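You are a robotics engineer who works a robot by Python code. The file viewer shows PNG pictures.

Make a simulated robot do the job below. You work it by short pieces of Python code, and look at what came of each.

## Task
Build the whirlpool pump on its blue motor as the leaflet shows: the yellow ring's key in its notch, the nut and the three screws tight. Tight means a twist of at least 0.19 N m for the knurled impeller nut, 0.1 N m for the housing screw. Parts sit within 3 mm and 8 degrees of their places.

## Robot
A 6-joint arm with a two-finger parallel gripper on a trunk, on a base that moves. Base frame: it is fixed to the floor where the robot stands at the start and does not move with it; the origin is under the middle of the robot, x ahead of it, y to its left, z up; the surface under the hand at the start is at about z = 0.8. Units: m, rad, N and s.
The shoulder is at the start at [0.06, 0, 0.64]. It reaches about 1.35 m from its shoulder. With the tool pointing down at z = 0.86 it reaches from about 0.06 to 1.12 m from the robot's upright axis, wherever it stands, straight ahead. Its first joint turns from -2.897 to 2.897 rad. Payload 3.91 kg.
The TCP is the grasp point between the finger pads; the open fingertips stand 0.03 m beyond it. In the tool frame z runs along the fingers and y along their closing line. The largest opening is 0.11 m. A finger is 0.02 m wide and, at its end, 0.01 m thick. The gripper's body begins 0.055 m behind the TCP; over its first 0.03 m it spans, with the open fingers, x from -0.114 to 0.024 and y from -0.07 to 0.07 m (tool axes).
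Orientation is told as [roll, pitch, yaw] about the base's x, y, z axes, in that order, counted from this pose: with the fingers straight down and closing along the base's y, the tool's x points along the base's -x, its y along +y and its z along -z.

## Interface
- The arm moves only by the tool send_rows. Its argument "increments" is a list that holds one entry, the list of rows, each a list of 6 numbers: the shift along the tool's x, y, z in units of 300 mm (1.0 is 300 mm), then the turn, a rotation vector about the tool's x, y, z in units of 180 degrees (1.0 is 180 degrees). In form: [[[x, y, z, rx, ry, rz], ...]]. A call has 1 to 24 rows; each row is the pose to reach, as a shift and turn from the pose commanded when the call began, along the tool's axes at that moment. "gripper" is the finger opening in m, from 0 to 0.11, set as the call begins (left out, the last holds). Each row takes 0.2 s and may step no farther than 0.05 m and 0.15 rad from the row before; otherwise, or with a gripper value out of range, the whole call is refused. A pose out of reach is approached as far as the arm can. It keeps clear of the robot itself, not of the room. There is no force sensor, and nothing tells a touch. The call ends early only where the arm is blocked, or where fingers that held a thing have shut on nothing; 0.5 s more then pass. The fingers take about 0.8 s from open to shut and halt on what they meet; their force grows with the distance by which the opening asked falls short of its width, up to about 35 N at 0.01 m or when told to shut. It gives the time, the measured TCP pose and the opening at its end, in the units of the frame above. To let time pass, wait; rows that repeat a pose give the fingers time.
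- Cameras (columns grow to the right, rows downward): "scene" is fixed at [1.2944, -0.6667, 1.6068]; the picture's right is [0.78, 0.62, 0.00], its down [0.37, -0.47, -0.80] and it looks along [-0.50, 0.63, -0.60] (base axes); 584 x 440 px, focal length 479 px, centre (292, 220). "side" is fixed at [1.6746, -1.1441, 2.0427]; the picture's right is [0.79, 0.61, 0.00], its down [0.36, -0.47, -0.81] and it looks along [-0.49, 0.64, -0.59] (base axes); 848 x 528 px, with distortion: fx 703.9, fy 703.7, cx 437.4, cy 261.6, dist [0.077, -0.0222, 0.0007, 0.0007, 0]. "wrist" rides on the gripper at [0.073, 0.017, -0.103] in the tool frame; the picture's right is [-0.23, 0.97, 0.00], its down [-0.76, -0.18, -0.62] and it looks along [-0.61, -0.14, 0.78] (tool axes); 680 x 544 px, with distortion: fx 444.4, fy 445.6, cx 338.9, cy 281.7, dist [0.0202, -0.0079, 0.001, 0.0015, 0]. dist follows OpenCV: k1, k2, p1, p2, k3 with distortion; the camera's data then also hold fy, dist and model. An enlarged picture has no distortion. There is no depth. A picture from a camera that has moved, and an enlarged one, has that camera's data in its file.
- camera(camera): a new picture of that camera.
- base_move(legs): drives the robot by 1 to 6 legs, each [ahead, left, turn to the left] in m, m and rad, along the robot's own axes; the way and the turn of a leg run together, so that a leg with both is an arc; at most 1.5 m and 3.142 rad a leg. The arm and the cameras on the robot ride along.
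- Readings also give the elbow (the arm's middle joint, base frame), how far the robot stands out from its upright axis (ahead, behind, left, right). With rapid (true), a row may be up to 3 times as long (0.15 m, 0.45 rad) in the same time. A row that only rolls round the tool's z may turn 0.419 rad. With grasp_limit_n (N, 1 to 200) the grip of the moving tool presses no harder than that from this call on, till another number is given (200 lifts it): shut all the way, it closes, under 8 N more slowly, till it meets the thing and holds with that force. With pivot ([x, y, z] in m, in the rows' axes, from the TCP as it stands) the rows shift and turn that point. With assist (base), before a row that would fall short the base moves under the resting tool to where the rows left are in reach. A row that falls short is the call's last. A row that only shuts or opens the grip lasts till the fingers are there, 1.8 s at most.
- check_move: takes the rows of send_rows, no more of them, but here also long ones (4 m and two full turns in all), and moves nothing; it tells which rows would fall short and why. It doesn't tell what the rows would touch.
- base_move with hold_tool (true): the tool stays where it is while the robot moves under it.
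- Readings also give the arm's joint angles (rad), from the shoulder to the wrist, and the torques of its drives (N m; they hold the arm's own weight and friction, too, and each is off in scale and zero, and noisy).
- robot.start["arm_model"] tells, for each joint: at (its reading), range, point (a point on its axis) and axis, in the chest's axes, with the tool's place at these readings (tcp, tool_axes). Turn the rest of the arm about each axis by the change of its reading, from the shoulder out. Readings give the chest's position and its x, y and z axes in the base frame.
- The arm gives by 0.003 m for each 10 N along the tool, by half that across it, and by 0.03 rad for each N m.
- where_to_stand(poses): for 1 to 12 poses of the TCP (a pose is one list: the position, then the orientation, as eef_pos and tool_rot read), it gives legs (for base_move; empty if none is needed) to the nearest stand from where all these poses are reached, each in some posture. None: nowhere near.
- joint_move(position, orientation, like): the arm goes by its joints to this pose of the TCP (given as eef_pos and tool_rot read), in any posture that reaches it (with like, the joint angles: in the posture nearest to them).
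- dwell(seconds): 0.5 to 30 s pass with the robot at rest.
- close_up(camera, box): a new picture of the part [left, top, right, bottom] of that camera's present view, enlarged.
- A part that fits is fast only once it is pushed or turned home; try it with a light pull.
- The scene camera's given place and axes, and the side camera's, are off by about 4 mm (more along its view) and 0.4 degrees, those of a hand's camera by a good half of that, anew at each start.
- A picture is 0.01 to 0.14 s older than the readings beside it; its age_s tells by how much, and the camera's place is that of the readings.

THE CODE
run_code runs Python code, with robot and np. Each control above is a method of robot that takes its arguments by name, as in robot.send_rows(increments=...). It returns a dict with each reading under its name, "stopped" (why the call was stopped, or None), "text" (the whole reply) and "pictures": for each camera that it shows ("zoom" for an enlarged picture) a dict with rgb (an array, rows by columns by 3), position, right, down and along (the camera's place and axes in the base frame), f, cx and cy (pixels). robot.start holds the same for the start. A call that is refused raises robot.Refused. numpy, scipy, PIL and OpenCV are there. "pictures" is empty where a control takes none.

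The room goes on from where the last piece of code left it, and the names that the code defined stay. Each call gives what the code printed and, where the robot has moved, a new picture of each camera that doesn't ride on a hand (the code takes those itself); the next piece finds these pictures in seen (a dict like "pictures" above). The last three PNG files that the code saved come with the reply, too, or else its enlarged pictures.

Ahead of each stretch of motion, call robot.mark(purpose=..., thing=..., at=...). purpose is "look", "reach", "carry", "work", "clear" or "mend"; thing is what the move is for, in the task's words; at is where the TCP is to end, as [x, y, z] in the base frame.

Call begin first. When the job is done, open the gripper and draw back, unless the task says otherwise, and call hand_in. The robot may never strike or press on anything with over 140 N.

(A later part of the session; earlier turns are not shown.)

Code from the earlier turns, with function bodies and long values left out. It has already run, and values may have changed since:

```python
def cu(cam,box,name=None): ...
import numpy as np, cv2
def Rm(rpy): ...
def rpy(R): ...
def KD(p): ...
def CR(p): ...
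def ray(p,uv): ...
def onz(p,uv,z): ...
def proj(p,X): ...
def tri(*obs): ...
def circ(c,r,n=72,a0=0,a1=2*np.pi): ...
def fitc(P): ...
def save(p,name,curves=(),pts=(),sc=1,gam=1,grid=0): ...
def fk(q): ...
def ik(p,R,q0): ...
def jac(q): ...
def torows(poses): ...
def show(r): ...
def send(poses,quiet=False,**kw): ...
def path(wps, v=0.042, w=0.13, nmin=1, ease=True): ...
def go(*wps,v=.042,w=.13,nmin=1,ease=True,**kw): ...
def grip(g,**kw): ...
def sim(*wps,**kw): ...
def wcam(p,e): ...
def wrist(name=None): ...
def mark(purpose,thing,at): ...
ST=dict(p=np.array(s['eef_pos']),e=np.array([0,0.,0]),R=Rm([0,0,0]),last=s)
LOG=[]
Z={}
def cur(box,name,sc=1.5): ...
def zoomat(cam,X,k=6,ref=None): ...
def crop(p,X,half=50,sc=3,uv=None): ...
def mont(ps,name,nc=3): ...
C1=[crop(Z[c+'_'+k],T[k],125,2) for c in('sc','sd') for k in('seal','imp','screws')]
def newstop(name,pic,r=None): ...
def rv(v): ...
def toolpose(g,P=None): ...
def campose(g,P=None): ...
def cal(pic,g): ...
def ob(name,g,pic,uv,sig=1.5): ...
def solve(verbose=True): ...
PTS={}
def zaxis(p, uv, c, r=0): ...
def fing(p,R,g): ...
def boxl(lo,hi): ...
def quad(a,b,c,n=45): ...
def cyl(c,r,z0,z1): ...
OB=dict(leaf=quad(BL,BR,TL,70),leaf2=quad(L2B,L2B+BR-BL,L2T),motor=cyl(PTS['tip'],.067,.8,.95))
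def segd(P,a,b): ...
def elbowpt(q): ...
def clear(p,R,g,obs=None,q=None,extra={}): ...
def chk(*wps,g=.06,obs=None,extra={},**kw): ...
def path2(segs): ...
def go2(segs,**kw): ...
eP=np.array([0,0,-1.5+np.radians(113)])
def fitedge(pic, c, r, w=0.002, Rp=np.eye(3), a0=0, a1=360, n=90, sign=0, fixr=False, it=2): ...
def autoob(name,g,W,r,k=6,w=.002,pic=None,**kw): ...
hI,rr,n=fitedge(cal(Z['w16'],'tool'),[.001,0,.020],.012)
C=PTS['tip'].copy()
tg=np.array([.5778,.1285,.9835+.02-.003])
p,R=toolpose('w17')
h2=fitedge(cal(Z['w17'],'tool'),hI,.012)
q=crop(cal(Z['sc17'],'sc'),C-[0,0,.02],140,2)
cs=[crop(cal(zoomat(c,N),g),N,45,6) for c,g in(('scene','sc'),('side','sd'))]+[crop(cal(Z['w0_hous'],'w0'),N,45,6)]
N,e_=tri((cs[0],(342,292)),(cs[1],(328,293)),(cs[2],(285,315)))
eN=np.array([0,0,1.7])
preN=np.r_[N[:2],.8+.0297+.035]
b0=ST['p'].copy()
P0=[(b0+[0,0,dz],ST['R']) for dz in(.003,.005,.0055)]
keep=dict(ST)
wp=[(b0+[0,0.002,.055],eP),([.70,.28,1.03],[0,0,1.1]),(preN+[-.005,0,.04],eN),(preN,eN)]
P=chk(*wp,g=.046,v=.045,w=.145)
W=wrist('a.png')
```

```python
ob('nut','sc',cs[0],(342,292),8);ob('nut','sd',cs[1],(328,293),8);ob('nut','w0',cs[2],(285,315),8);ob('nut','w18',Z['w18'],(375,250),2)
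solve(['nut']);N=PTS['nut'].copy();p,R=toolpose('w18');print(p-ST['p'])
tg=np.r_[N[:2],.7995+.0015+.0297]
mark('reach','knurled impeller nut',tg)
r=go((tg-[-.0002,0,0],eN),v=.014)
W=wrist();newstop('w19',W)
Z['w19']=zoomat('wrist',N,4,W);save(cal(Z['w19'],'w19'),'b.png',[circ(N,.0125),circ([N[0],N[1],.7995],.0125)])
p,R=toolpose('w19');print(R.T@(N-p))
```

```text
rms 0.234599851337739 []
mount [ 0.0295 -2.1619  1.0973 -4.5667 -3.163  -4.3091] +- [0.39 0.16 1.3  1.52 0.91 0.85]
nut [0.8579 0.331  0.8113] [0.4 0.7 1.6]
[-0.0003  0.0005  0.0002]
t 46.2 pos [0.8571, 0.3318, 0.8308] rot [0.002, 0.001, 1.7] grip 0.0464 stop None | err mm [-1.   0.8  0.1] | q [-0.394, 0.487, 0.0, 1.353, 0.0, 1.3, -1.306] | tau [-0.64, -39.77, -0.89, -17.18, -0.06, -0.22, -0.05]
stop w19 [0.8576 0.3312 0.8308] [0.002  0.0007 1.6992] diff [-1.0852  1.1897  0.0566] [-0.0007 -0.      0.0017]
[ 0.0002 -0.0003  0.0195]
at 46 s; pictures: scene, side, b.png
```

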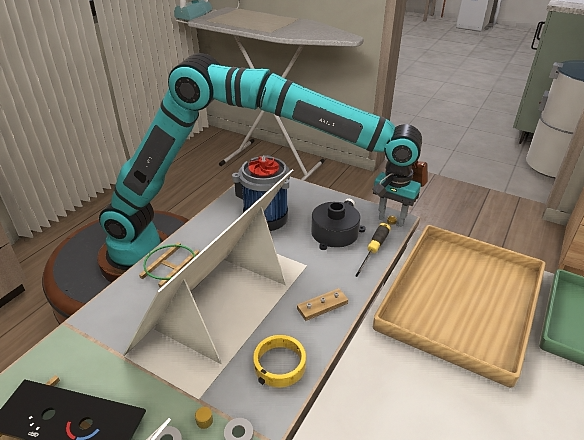

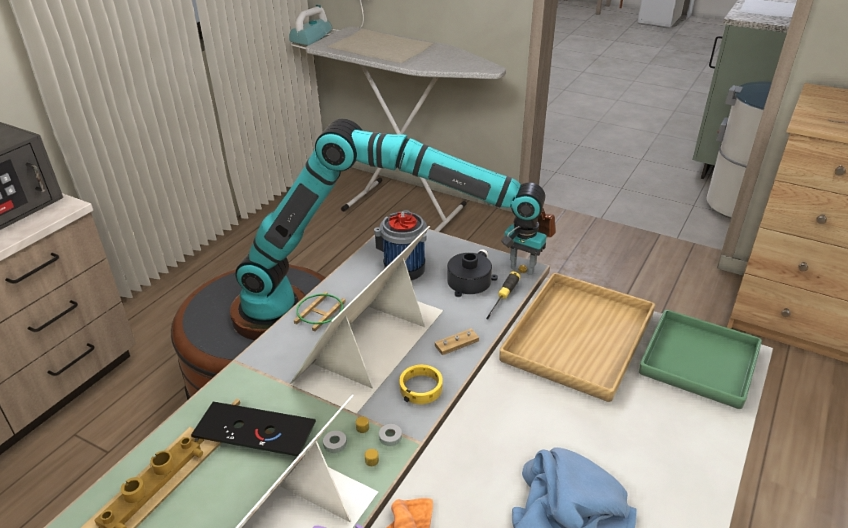

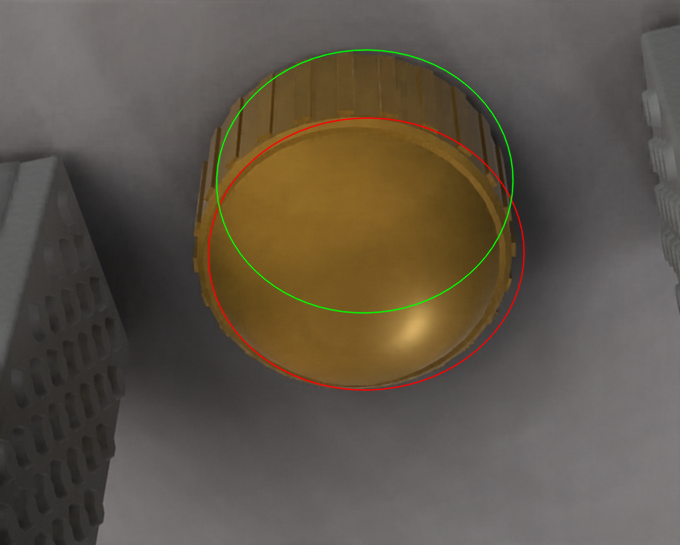

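```python
r=grip(0.0)
C=PTS['tip'].copy();eP=np.array([0,0,3.1]);pre=C+[0.0003,0.0003,.007+.0313];b0=ST['p'].copy()
wp=[(b0+[-.003,0,.05],[0,0,1.75]),([.72,.27,1.02],[0,0,2.5]),([.59,.145,1.065],[0,0,3.05]),(pre,eP)]
P=chk(*wp,g=.025,v=.045,w=.145)
if .02<r['grip_width']<.027:
    mark('carry','knurled impeller nut',pre)
    r=go(*wp,v=.045,w=.145)
    W=wrist('a.png');newstop('w20',W)
    autoob('lugB','w20',W,.0105);autoob('lugA','w20',W,.0105);autoob('lugC','w20',W,.0105);solve(['tip'])
    p,R=toolpose('w20');Z['w20']=zoomat('wrist',p+R@[0,0,.0196],4,W)
    hN,rr,n=fitedge(cal(Z['w20'],'tool'),[.0003,0,.0195],.0117,.0006);print(hN,rr,n,p+R@hN-C,p-ST['p'])
    save(cal(Z['w20'],'tool'),'b.png',[circ(hN,rr),circ(hN+[0,0,.012],.0125)])
    Z['sc20']=zoomat('scene',C+[0,0,.01]);save(crop(cal(Z['sc20'],'sc'),C,80,4),'c.png',[circ(p+R@(hN+[0,0,.012]),.0125),circ(C,.003)])
```

```text
t 47.3 pos [0.8568, 0.3316, 0.8306] rot [0.006, 0.002, 1.7] grip 0.0238 stop None | err mm [-1.3  0.6 -0.1] | q [-0.394, 0.487, 0.0, 1.353, -0.002, 1.302, -1.306] | tau [0.22, -40.12, -0.83, -17.86, -0.05, -0.11, -0.11]
13 rows; qmin [-0.4  -0.11  0.    1.27  0.    1.34 -2.86] qmax [-0.24  0.49  0.    1.75  0.    1.55 -1.33] clear [(0.0105, 'f+t', 'shaft', 12), (0.0241, 'f+t', 'shaft', 11), (0.0377, 'f+t', 'shaft', 10)]
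t 50.4 pos [0.5754, 0.125, 1.04] rot [-0.002, -0.003, 3.101] grip 0.0238 stop None | err mm [-1.5 -2.9  4.7] | q [-0.237, -0.115, 0.0, 1.747, 0.003, 1.508, -2.864] | tau [-0.22, -13.7, -0.67, -17.65, -0.12, -0.06, -0.08]
stop w20 [0.5748 0.1243 1.0397] [-0.0015 -0.0026  3.1012] diff [1.2845 1.3814 0.6215] [ 0.0011  0.0007 -0.0004]
Traceback (most recent call last):
  File "code49", line 10, in <module>
    autoob('lugB','w20',W,.0105);autoob('lugA','w20',W,.0105);autoob('lugC','w20',W,.0105);solve(['tip'])
    ~~~~~~^^^^^^^^^^^^^^^^^^^^^^
  File "code44", line 26, in autoob
    z=pic or zoomat('wrist',PTS[name],k,cal(W,g));q=cal(z,g);c,rr,n=fitedge(q,PTS[name],r,w,**kw)
                                                                    ~~~~~~~^^^^^^^^^^^^^^^^^^^^^^
  File "code44", line 15, in fitedge
    cc,r2,_e=fitc(Q[rng.choice(len(Q),3,replace=False)])
                    ~~~~~~~~~~^^^^^^^^^^^^^^^^^^^^^^^^
ValueError: a must be a positive integer unless no samples are taken
at 50 s; pictures: scene, side, a.png
```

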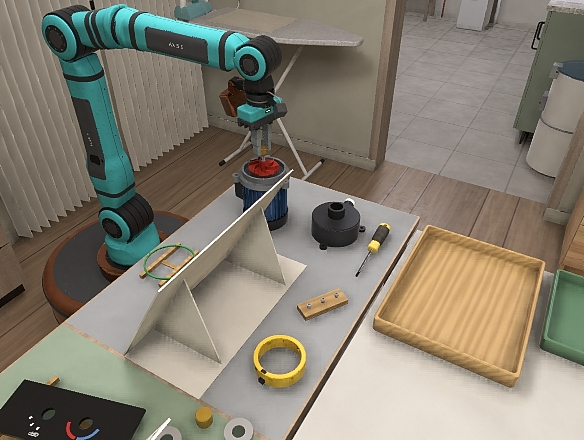

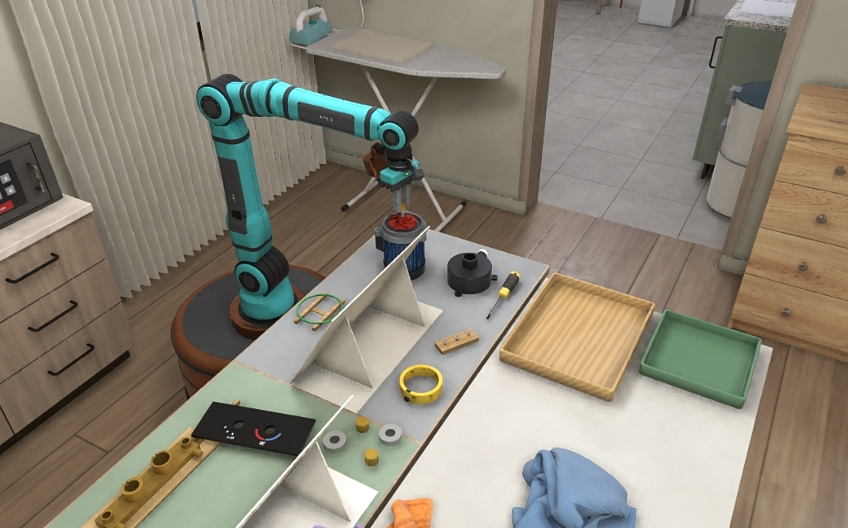

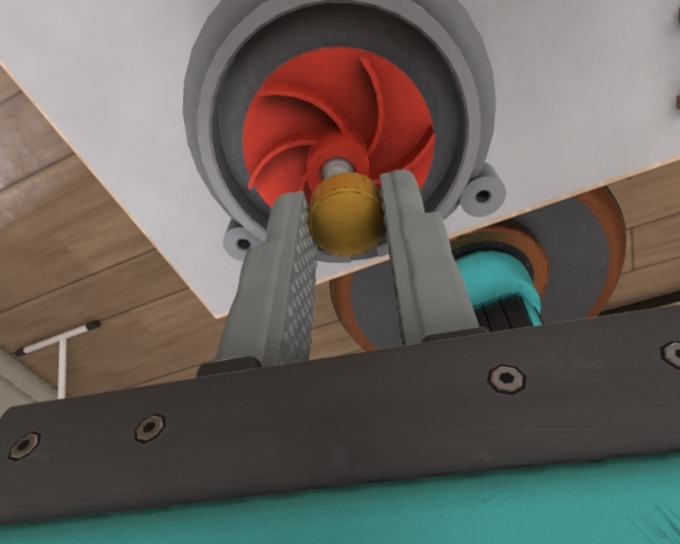

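```python
def lugs(g,W,names=('lugA','lugB','lugC'),r=.0105,**kw):
    for n in names:
        u=proj(cal(W,g),PTS[n])[0]
        if 10<u[0]<670 and 5<u[1]<400-u[0]*.15:
            try: autoob(n,g,W,r,**kw)
            except Exception as ex: print(n,'failed',ex)
lugs('w20',W);solve(['tip']);C=PTS['tip'].copy()
p,R=toolpose('w20');Z['w20']=zoomat('wrist',p+R@[0,0,.0196],4,W)
hN,rr,n=fitedge(cal(Z['w20'],'tool'),[.0003,0,.0195],.0117,.0006);print(hN,rr,n,p+R@hN-C,p-ST['p'])
save(cal(Z['w20'],'tool'),'b.png',[circ(hN,rr),circ(hN+[0,0,.012],.0125)])
Z['sc20']=zoomat('scene',C+[0,0,.01]);save(crop(cal(Z['sc20'],'sc'),C,80,4),'c.png',[circ(p+R@(hN+[0,0,.012]),.0125),circ(C,.003)])
rr_=robot.camera(camera='wrist');print(rr_['text'])
```

```text
lugA w20 shift mm [-0.57 -0.37  0.  ] r 10.58 n 78
lugC w20 shift mm [-0.7  -0.13  0.  ] r 10.5 n 48
rms 0.23275124624329055 []
mount [ 0.0749 -2.1484  0.9285 -4.6091 -3.2315 -4.292 ] +- [0.39 0.16 1.28 1.51 0.9  0.83]
tip [0.5765 0.1275 0.9972] [0.2 0.3 1.3]
[-0.0001 -0.0001  0.0195] 0.011916203219875509 59 [-0.0016 -0.0029  0.0228] [-0.0018 -0.0034  0.0042]
taken
at 50 s; pictures: b.png, c.png
```

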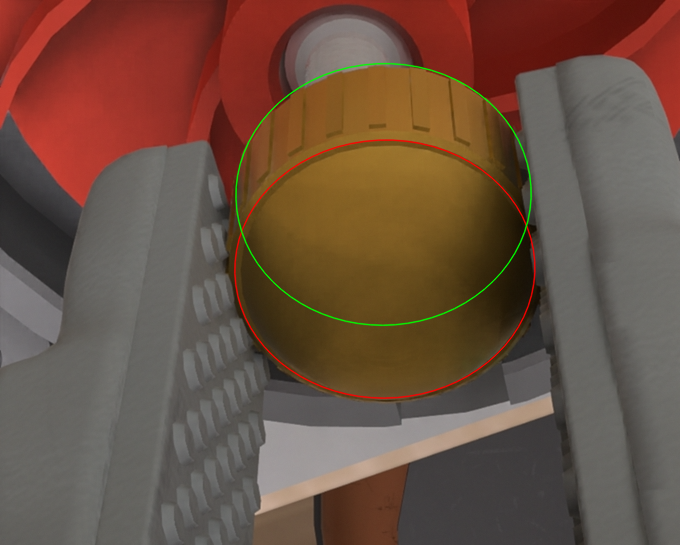

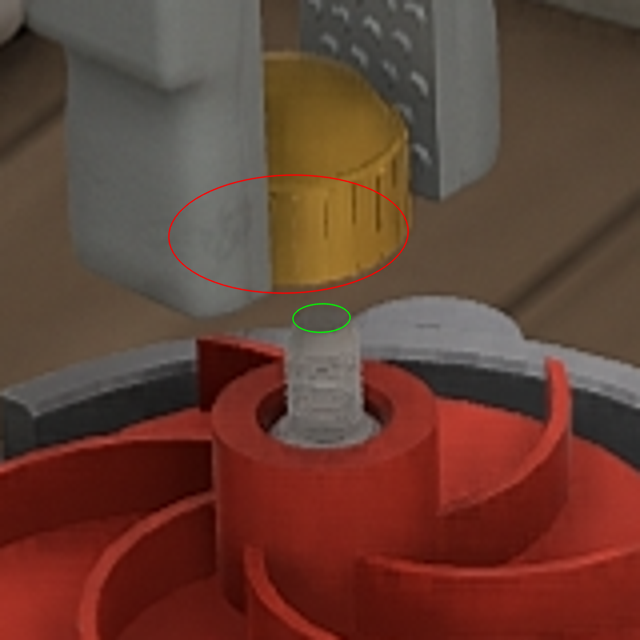

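```python
tg=np.r_[C[:2]+[.0003,.0004],C[2]+.0313+.0015]
r=go((tg,eP),v=.002)
W=wrist();newstop('w21',W);lugs('w21',W);solve(['tip']);C=PTS['tip'].copy()
p,R=toolpose('w21');print(p+R@hN-C,p-ST['p'],rpy(R))
Z['sc21']=zoomat('scene',C+[0,0,.01]);save(crop(cal(Z['sc21'],'sc'),C,80,4),'c.png',[circ(p+R@(hN+[0,0,.012]),.0125),circ(C,.003)])
```

```text
t 52.1 pos [0.5761, 0.1268, 1.0314] rot [-0.002, -0.005, 3.099] grip 0.0238 stop None | err mm [-0.7 -1.1  1.4] | q [-0.241, -0.113, 0.0, 1.761, 0.002, 1.492, -2.857] | tau [-0.66, -14.12, -0.72, -17.5, -0.1, -0.09, -0.06]
stop w21 [0.5762 0.1269 1.0305] [-0.0016 -0.0033  3.0987] diff [-0.1326 -0.2619  1.8563] [0.001  0.0033 0.0005]
lugA w21 shift mm [0.37 0.34 0.  ] r 10.53 n 75
lugC w21 shift mm [0.4  0.08 0.  ] r 10.5 n 47
rms 0.23068949504311964 []
mount [ 0.0589 -2.1512  1.0024 -4.5657 -3.2099 -4.2946] +- [0.38 0.16 1.27 1.51 0.9  0.82]
tip [0.5765 0.1276 0.9971] [0.2 0.2 1.3]
[-0.0007 -0.0006  0.0141] [-0.0008 -0.0011  0.0007] [-0.0015 -0.0035  3.0989]
at 52 s; pictures: scene, side, c.png
```

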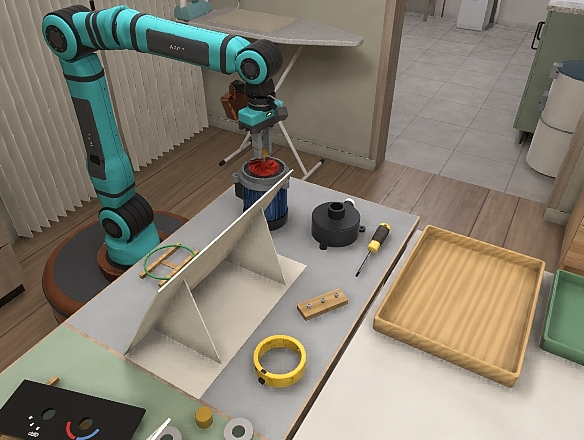

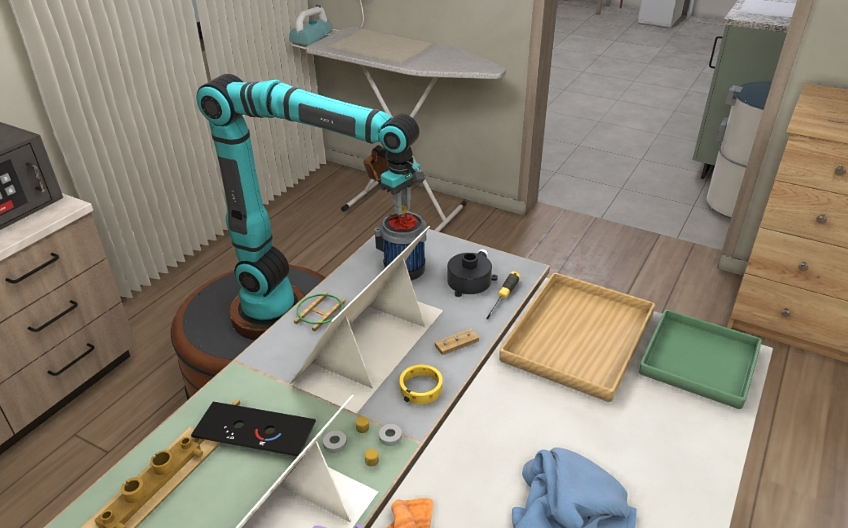

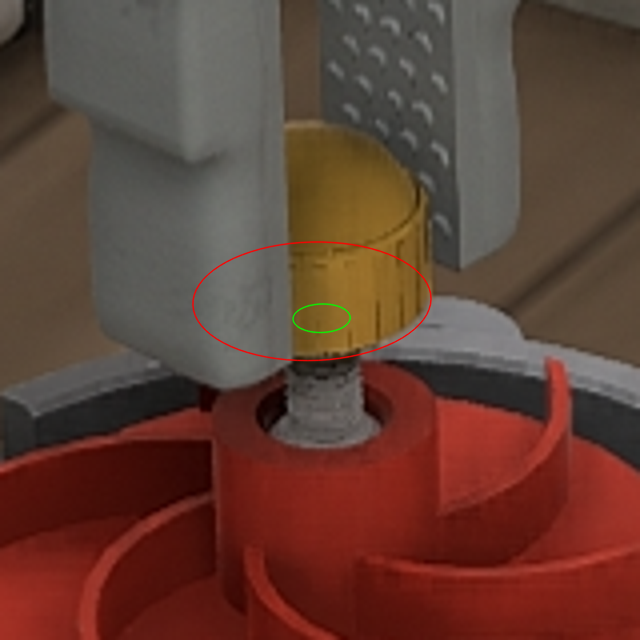

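```python
tg=ST['p']+[.0005,.0005,-.0075]
mark('carry','knurled impeller nut',tg)
r=go((ST['p']+[.0005,.0005,-.001],eP),(tg,eP),v=.0025)
def nutview(n):
    W=wrist();newstop(n,W);p,R=toolpose(n);print('nut bottom rel tip',(p+R@(hN+[0,0,.012])-C)*1000)
    a=crop(cal(zoomat('scene',C+[0,0,.01]),'sc'),C,80,4);mont([a,zoomat('wrist',p+R@hN,3,W)],'c.png');return a
a=nutview('w22')
```

```text
t 53.4 pos [0.577, 0.1283, 1.0226] rot [-0.002, -0.005, 3.101] grip 0.0237 stop None | err mm [-0.3 -0.1  0.1] | q [-0.243, -0.112, 0.0, 1.775, 0.002, 1.477, -2.857] | tau [-0.41, -13.58, -0.66, -18.46, -0.04, -0.05, -0.05]
stop w22 [0.5767 0.1281 1.0221] [-0.0025 -0.004   3.1   ] diff [0.603  0.3908 0.9316] [-0.0009  0.0021  0.002 ]
nut bottom rel tip [-0.0606  0.7651 -6.4483]
at 53 s; pictures: scene, side, c.png
```

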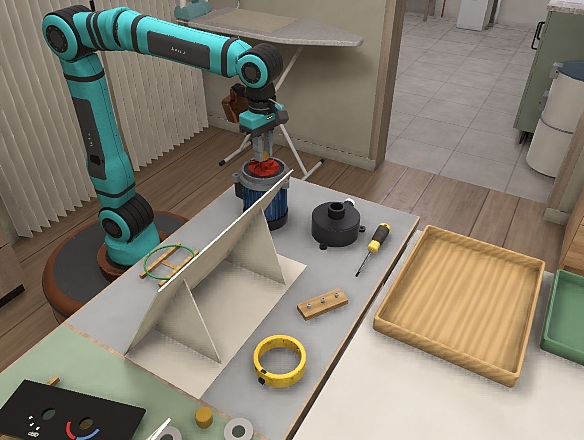

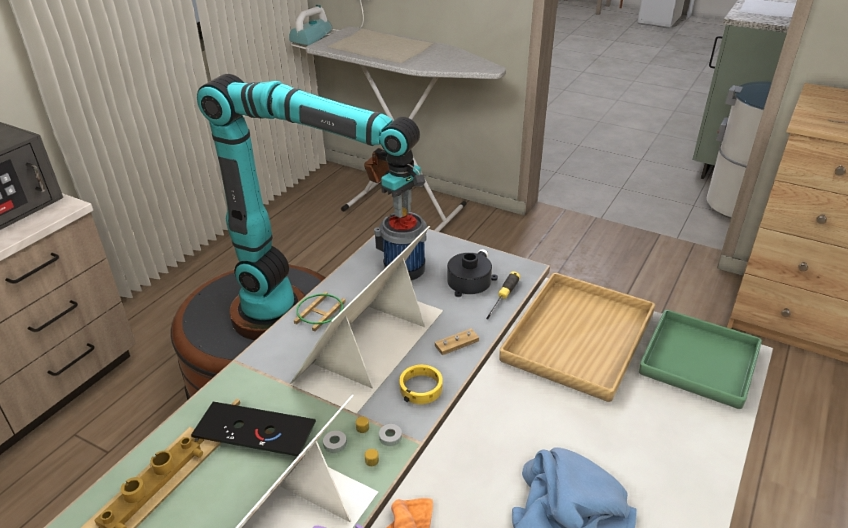

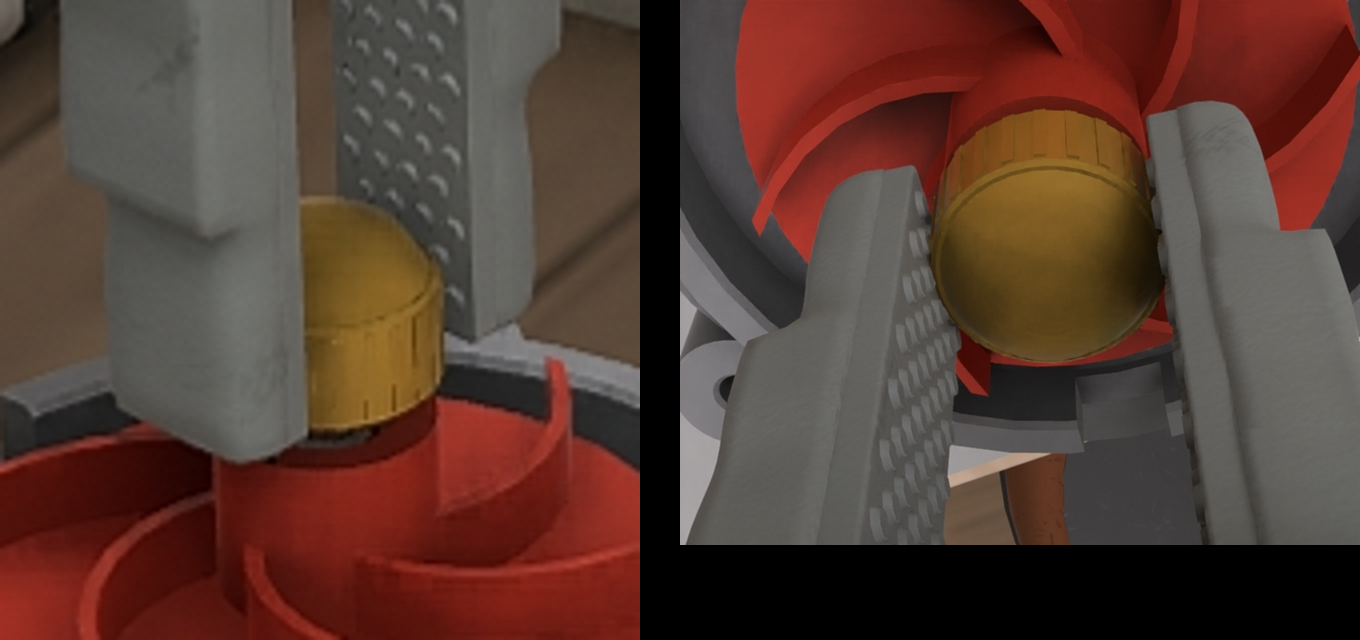

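```python
tg=ST['p']+[0,-.0004,-.004]
r=go((tg,eP),v=.002)
a=nutview('w23')
```

```text
t 54.3 pos [0.577, 0.1283, 1.0226] rot [-0.002, -0.003, 3.099] grip 0.0237 stop None | err mm [-0.3  0.3  4.1] | q [-0.241, -0.112, 0.0, 1.775, 0.002, 1.477, -2.857] | tau [0.36, -10.27, -0.79, -14.1, -0.36, -0.09, -0.05]
stop w23 [0.5767 0.1281 1.0221] [-0.0027 -0.0026  3.099 ] diff [0.6245 0.4385 0.9766] [-0.0014  0.0008  0.    ]
nut bottom rel tip [-0.0279  0.7472 -6.471 ]
at 54 s; pictures: scene, side, c.png
```

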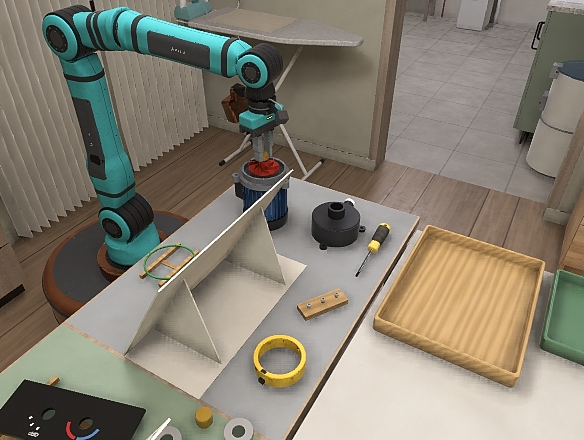

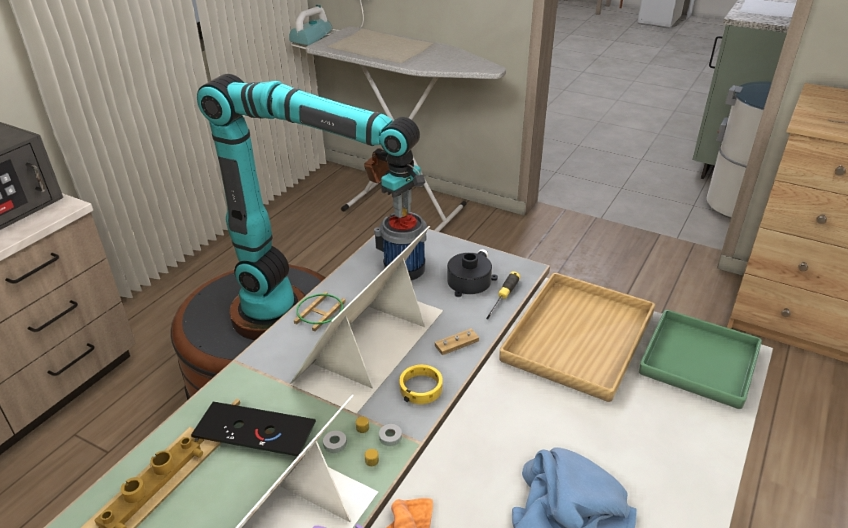

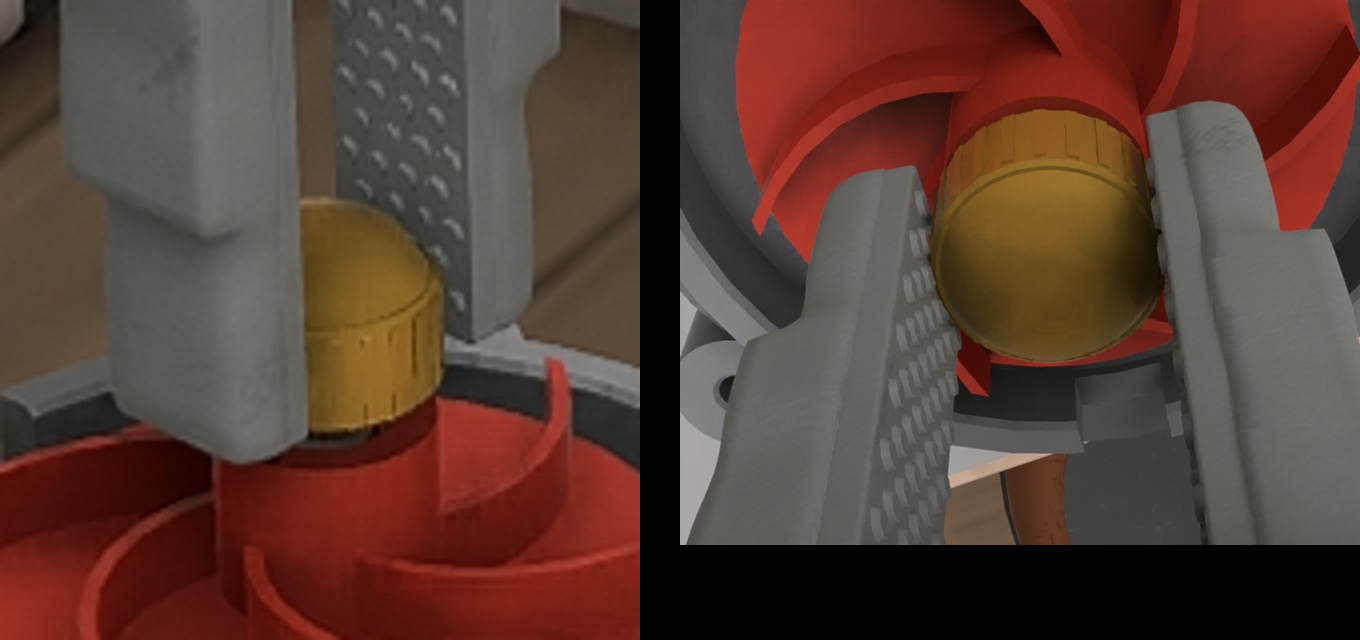

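```python
def spin(da,step=.4,pre=0,dz=0,quiet=False,**kw):
    # da>0: clockwise seen from above; pre: leading rows without turn (grip time), dz (down) is made in them
    n=int(np.ceil(abs(da)/step));rows=[[0,0,dz/.3,0,0,0]]*pre+[[0,0,dz/.3,0,0,da*(i+1)/n/np.pi] for i in range(n)]
    r=robot.send_rows(increments=[[[float(v) for v in x] for x in rows]],**kw);ST['last']=r;LOG.append({k:v for k,v in r.items() if k!='pictures'})
    if r['stopped']:
        print(r['text']);e=np.array(r['tool_rot']);ST['p']=np.array(r['eef_pos']);ST['R']=Rm(e);ST['e']=e
    else:
        ST['p']=ST['p']+ST['R']@[0,0,dz];ST['R']=ST['R']@rv([0,0,da]);e=rpy(ST['R']);y=ST['e'][2]-da;e[2]+=2*np.pi*round((y-e[2])/2/np.pi);ST['e']=e
    if not quiet: show(r)
    return r
print(min(clear(np.r_[C[:2],1.016],Rm([0,0,y]),.04,['leaf'])[0] for y in np.arange(-3,3,.2)))
mark('work','knurled impeller nut',ST['p'])
r=spin(5.75,.36)
a=nutview('w24')
```

```text
(0.0559, 'brown', 'leaf')
t 58.0 pos [0.5763, 0.1273, 1.0208] rot [0.003, 0.006, -2.644] grip 0.0237 stop None | err mm [-1.  -0.7  2.3] | q [-0.244, -0.115, 0.0, 1.78, -0.002, 1.468, 2.889] | tau [-0.59, -12.54, -0.72, -14.09, -0.17, 0.86, -0.07]
stop w24 [0.5761 0.1275 1.0209] [ 0.0036  0.0051 -2.6432] diff [ 0.4413 -0.4026 -0.1241] [ 0.0019 -0.001  -0.0016]
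nut bottom rel tip [-0.4144 -0.0226 -7.7221]
at 58 s; pictures: scene, side, c.png
```

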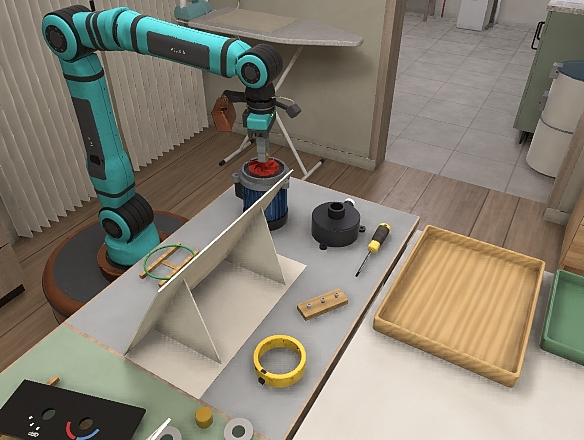

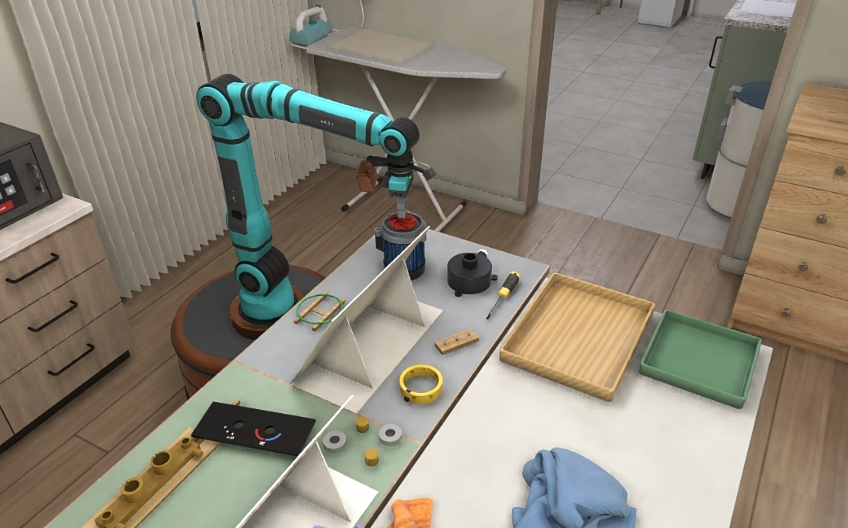

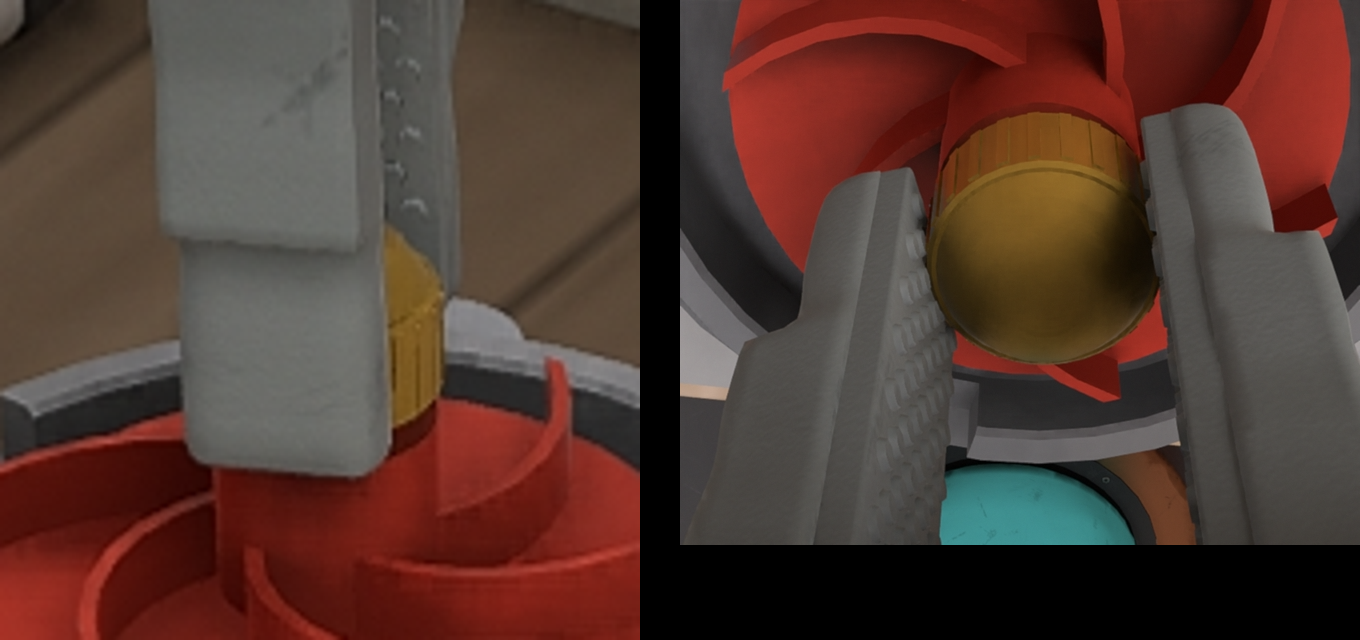

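```python
r=spin(-5.75,.415,pre=1,gripper=.037)
a0=nutview('w25')
r=spin(5.75,.38,pre=1,gripper=0.)
a1=nutview('w26')
mont([a0,a1],'a.png')
```

```text
t 61.8 pos [0.5752, 0.1267, 1.0191] rot [0.0, -0.004, 3.105] grip 0.0365 stop None | err mm [-2.1 -1.3  0.6] | q [-0.244, -0.11, 0.0, 1.782, 0.0, 1.473, -2.861] | tau [-0.8, -13.17, -0.85, -17.68, -0.17, 0.01, -0.05]
stop w25 [0.576  0.127  1.0187] [-0.0002 -0.0037  3.1051] diff [-1.5263 -0.6029  0.7488] [-0.0004  0.0007 -0.0002]
nut bottom rel tip [-0.7897 -0.4113 -9.8574]
t 66.0 pos [0.5766, 0.1278, 1.0171] rot [0.004, 0.003, -2.653] grip 0.0234 stop None | err mm [-0.7 -0.2 -1.4] | q [-0.244, -0.115, 0.0, 1.787, -0.003, 1.463, 2.901] | tau [-0.47, -17.48, -0.86, -19.15, -0.07, 0.65, -0.12]
stop w26 [0.5766 0.1281 1.0167] [ 0.0048  0.0031 -2.6541] diff [-0.082  -0.5539  0.8279] [0.0013 0.0009 0.0022]
nut bottom rel tip [  0.1096   0.4913 -11.898 ]
at 66 s; pictures: scene, side, c.png, a.png
```

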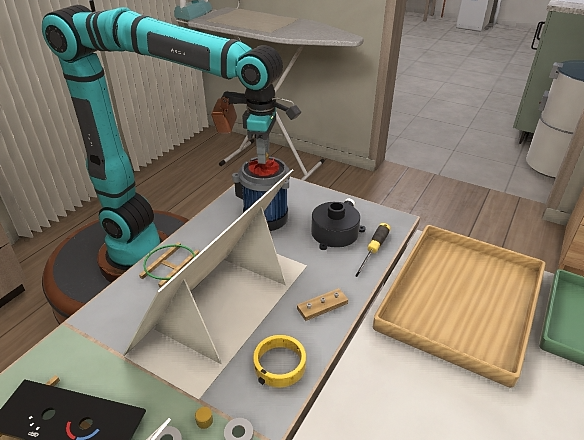

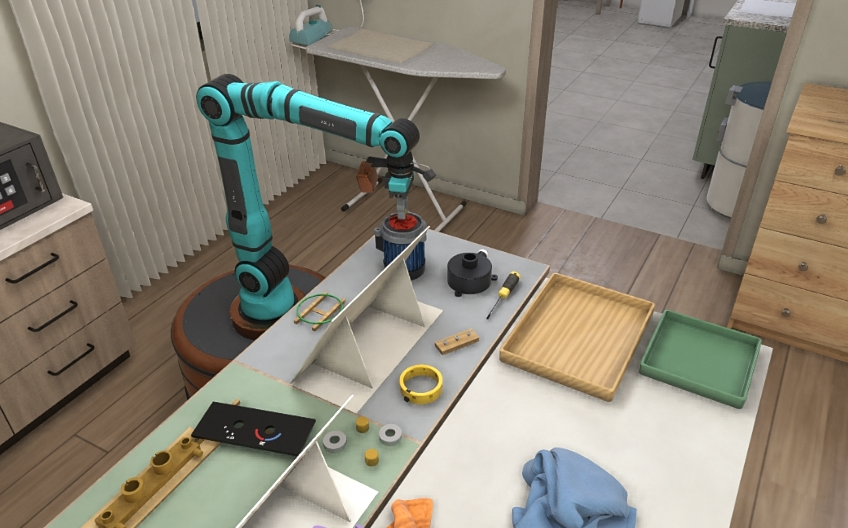

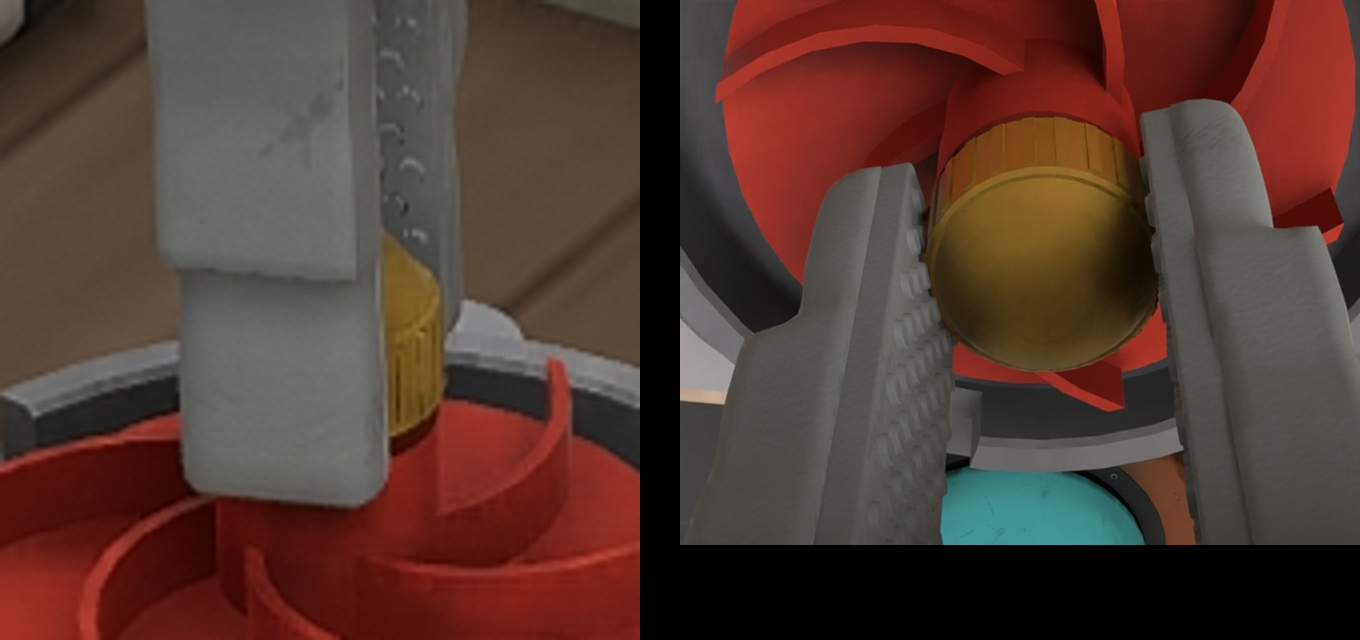

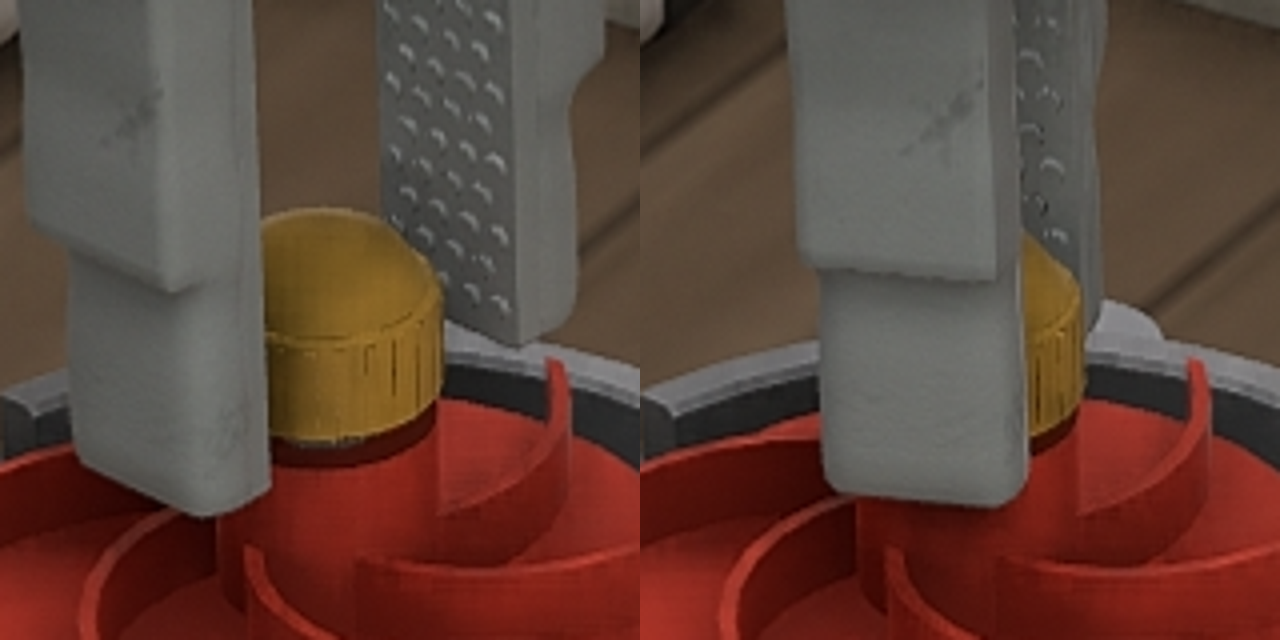

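```python
r=spin(-5.75,.415,pre=1,gripper=.037)
W=wrist();newstop('w27',W);lugs('w27',W)
a2=crop(cal(zoomat('scene',C+[0,0,.01]),'sc'),C,80,4)
mont([crop(x,C-[0,0,.014],130,3) for x in(a0,a2)],'a.png')
```

```text
t 69.8 pos [0.5754, 0.1284, 1.0197] rot [0.0, 0.001, 3.103] grip 0.0364 stop None | err mm [-1.9  0.4  1.2] | q [-0.244, -0.112, 0.0, 1.782, 0.0, 1.468, -2.861] | tau [-0.7, -13.4, -0.8, -17.8, -0.15, 0.01, -0.07]
stop w27 [0.576  0.1284 1.0188] [-0.0004  0.0019  3.1035] diff [-1.1743 -0.015   1.7827] [-0.0008  0.0017 -0.001 ]
lugA w27 shift mm [-1.03  0.34  0.  ] r 10.58 n 72
lugC w27 shift mm [-0.26 -1.14  0.  ] r 11.77 n 24
at 70 s; pictures: scene, side, a.png
```

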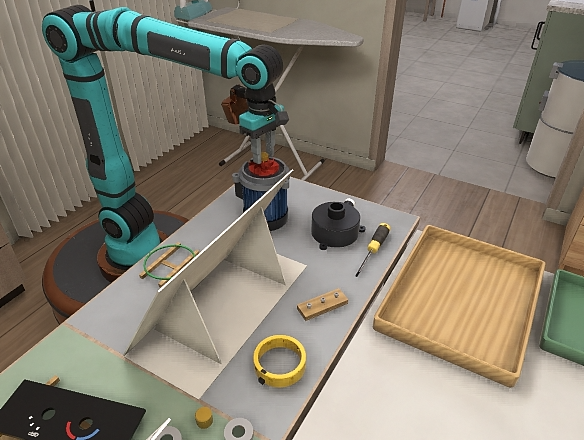

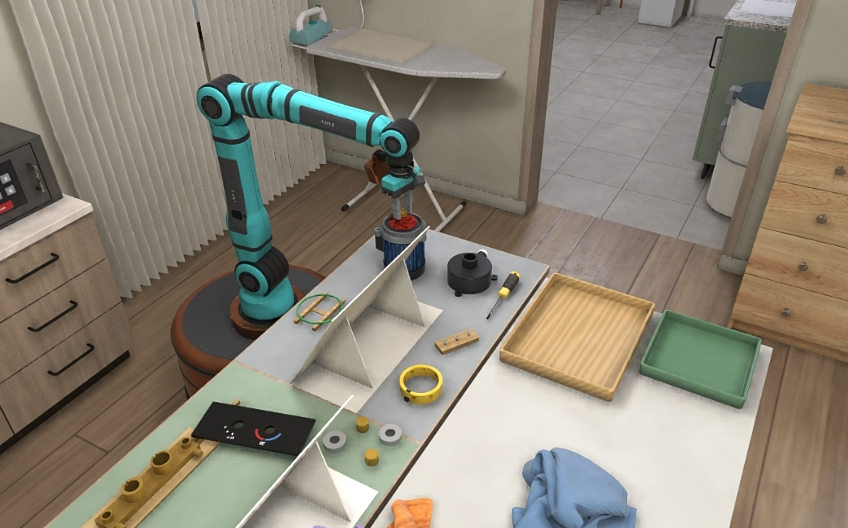

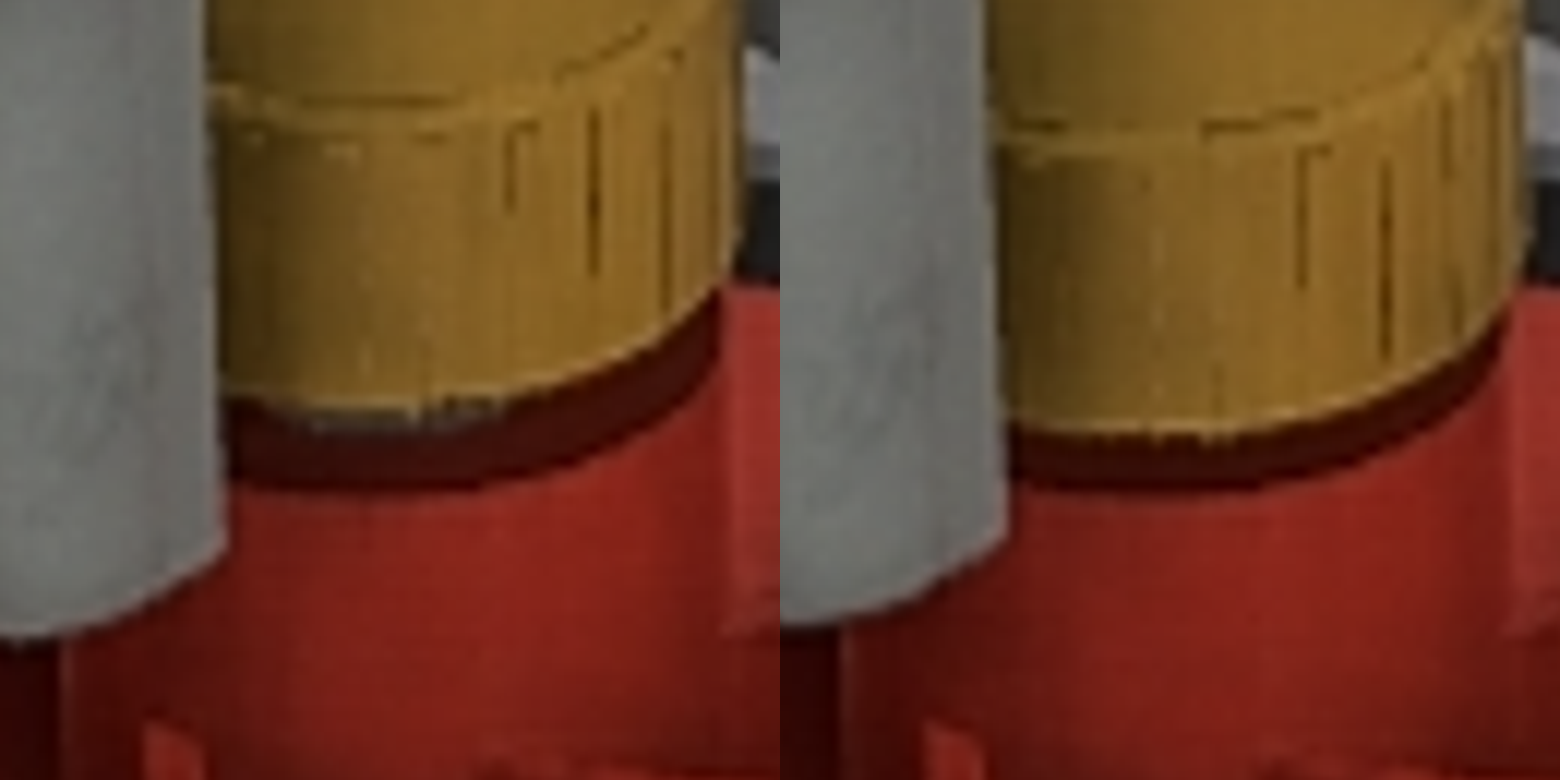

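```python
r=spin(5.75,.4,pre=1,gripper=0.)
r=spin(-5.75,.415,pre=1,gripper=.037)
a3=crop(cal(zoomat('scene',C+[0,0,.01]),'sc'),C,80,4)
mont([crop(x,C-[0,0,.014],130,2) for x in(a2,a3)],'a.png')
```

```text
t 73.8 pos [0.5768, 0.1272, 1.0175] rot [0.002, 0.0, -2.653] grip 0.0234 stop None | err mm [-0.5 -0.8 -1. ] | q [-0.244, -0.113, 0.0, 1.785, -0.002, 1.466, 2.897] | tau [-0.03, -15.44, -0.83, -20.65, -0.29, -0.1, -0.1]
t 77.6 pos [0.577, 0.1267, 1.0197] rot [0.002, 0.0, 3.106] grip 0.0375 stop None | err mm [-0.3 -1.3  1.2] | q [-0.244, -0.112, 0.0, 1.782, -0.002, 1.47, -2.864] | tau [-0.45, -13.45, -0.69, -17.79, -0.15, 0.01, -0.01]
at 78 s; pictures: scene, side, a.png
```

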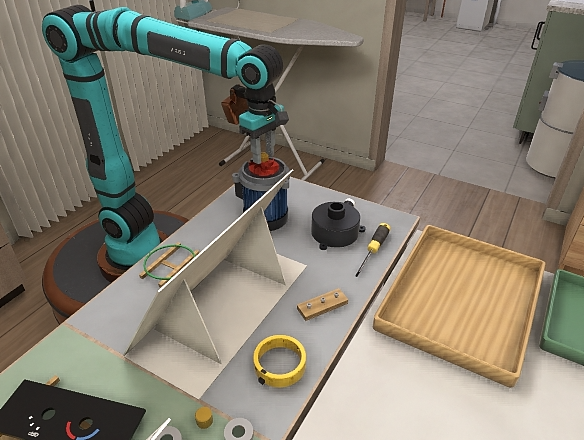

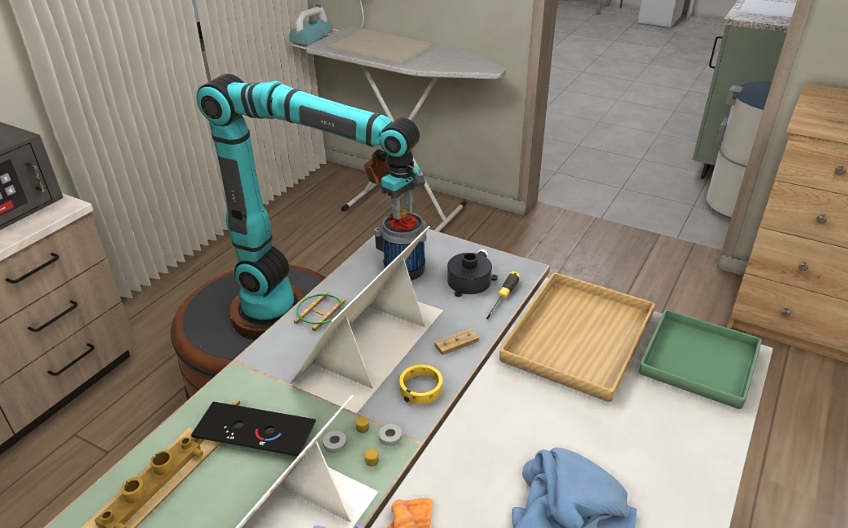

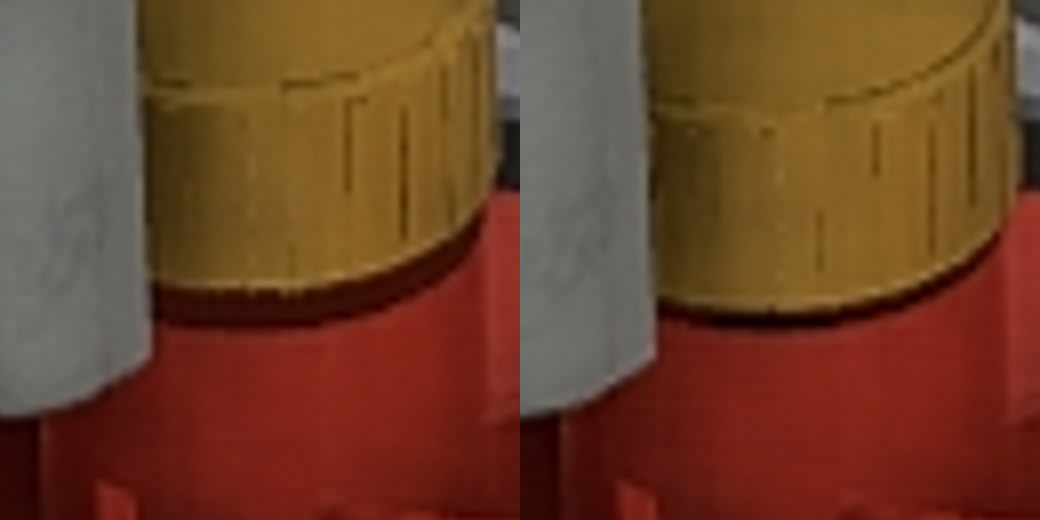

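```python
ref=Z['sc_motor']
def motorshift():
    z=zoomat('scene',PTS['lugA']);c,rr,n=fitedge(cal(z,'sc'),PTS['lugA'],.0105,.003,a0=40,a1=230);return ((c-PTS['lugA'])*1000).round(1)
r=spin(4.3,.38,pre=1,gripper=0.);tot=4.3
while tot<5.7 and r['joint torques'][6]<.08 and not r['stopped']:
    r=spin(.3625,.2);tot+=.3625
print(tot,motorshift())
a=nutview('w28')
```

```text
t 81.0 pos [0.5748, 0.1283, 1.0178] rot [0.001, -0.001, -1.201] grip 0.0234 stop None | err mm [-2.5  0.3 -0.7] | q [-0.243, -0.113, 0.0, 1.784, 0.0, 1.466, 1.443] | tau [0.15, -14.72, -0.64, -19.08, -0.39, -0.49, -0.12]
t 81.8 pos [0.5749, 0.1283, 1.0177] rot [0.003, 0.002, -1.56] grip 0.0234 stop None | err mm [-2.4  0.3 -0.8] | q [-0.244, -0.112, 0.0, 1.784, -0.002, 1.466, 1.805] | tau [-0.09, -12.83, -0.86, -20.04, -0.19, -0.82, -0.04]
t 82.7 pos [0.5749, 0.1284, 1.0177] rot [0.004, -0.001, -1.924] grip 0.0234 stop None | err mm [-2.4  0.4 -0.8] | q [-0.244, -0.112, 0.0, 1.784, -0.003, 1.468, 2.168] | tau [-1.76, -13.57, -0.64, -19.55, 0.21, -0.59, -0.07]
t 83.6 pos [0.575, 0.1284, 1.0176] rot [0.002, -0.006, -2.283] grip 0.0234 stop None | err mm [-2.3  0.4 -0.9] | q [-0.244, -0.112, 0.0, 1.784, -0.003, 1.47, 2.527] | tau [-0.09, -15.66, -0.69, -20.29, -0.24, -0.33, -0.03]
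t 84.7 pos [0.575, 0.1284, 1.0175] rot [0.002, -0.001, -2.651] grip 0.0234 stop None | err mm [-2.3  0.4 -1. ] | q [-0.244, -0.112, 0.0, 1.784, -0.002, 1.468, 2.896] | tau [0.32, -14.27, -0.74, -19.28, -0.38, -0.18, -0.06]
5.749999999999999 [-0.1  0.4  0. ]
stop w28 [0.5765 0.1277 1.0169] [ 0.0027 -0.0009 -2.6514] diff [-3.0768  1.3987  1.1967] [0.0012 0.0008 0.0008]
nut bottom rel tip [ -0.1353   0.1117 -11.6821]
at 85 s; pictures: scene, side, c.png
```

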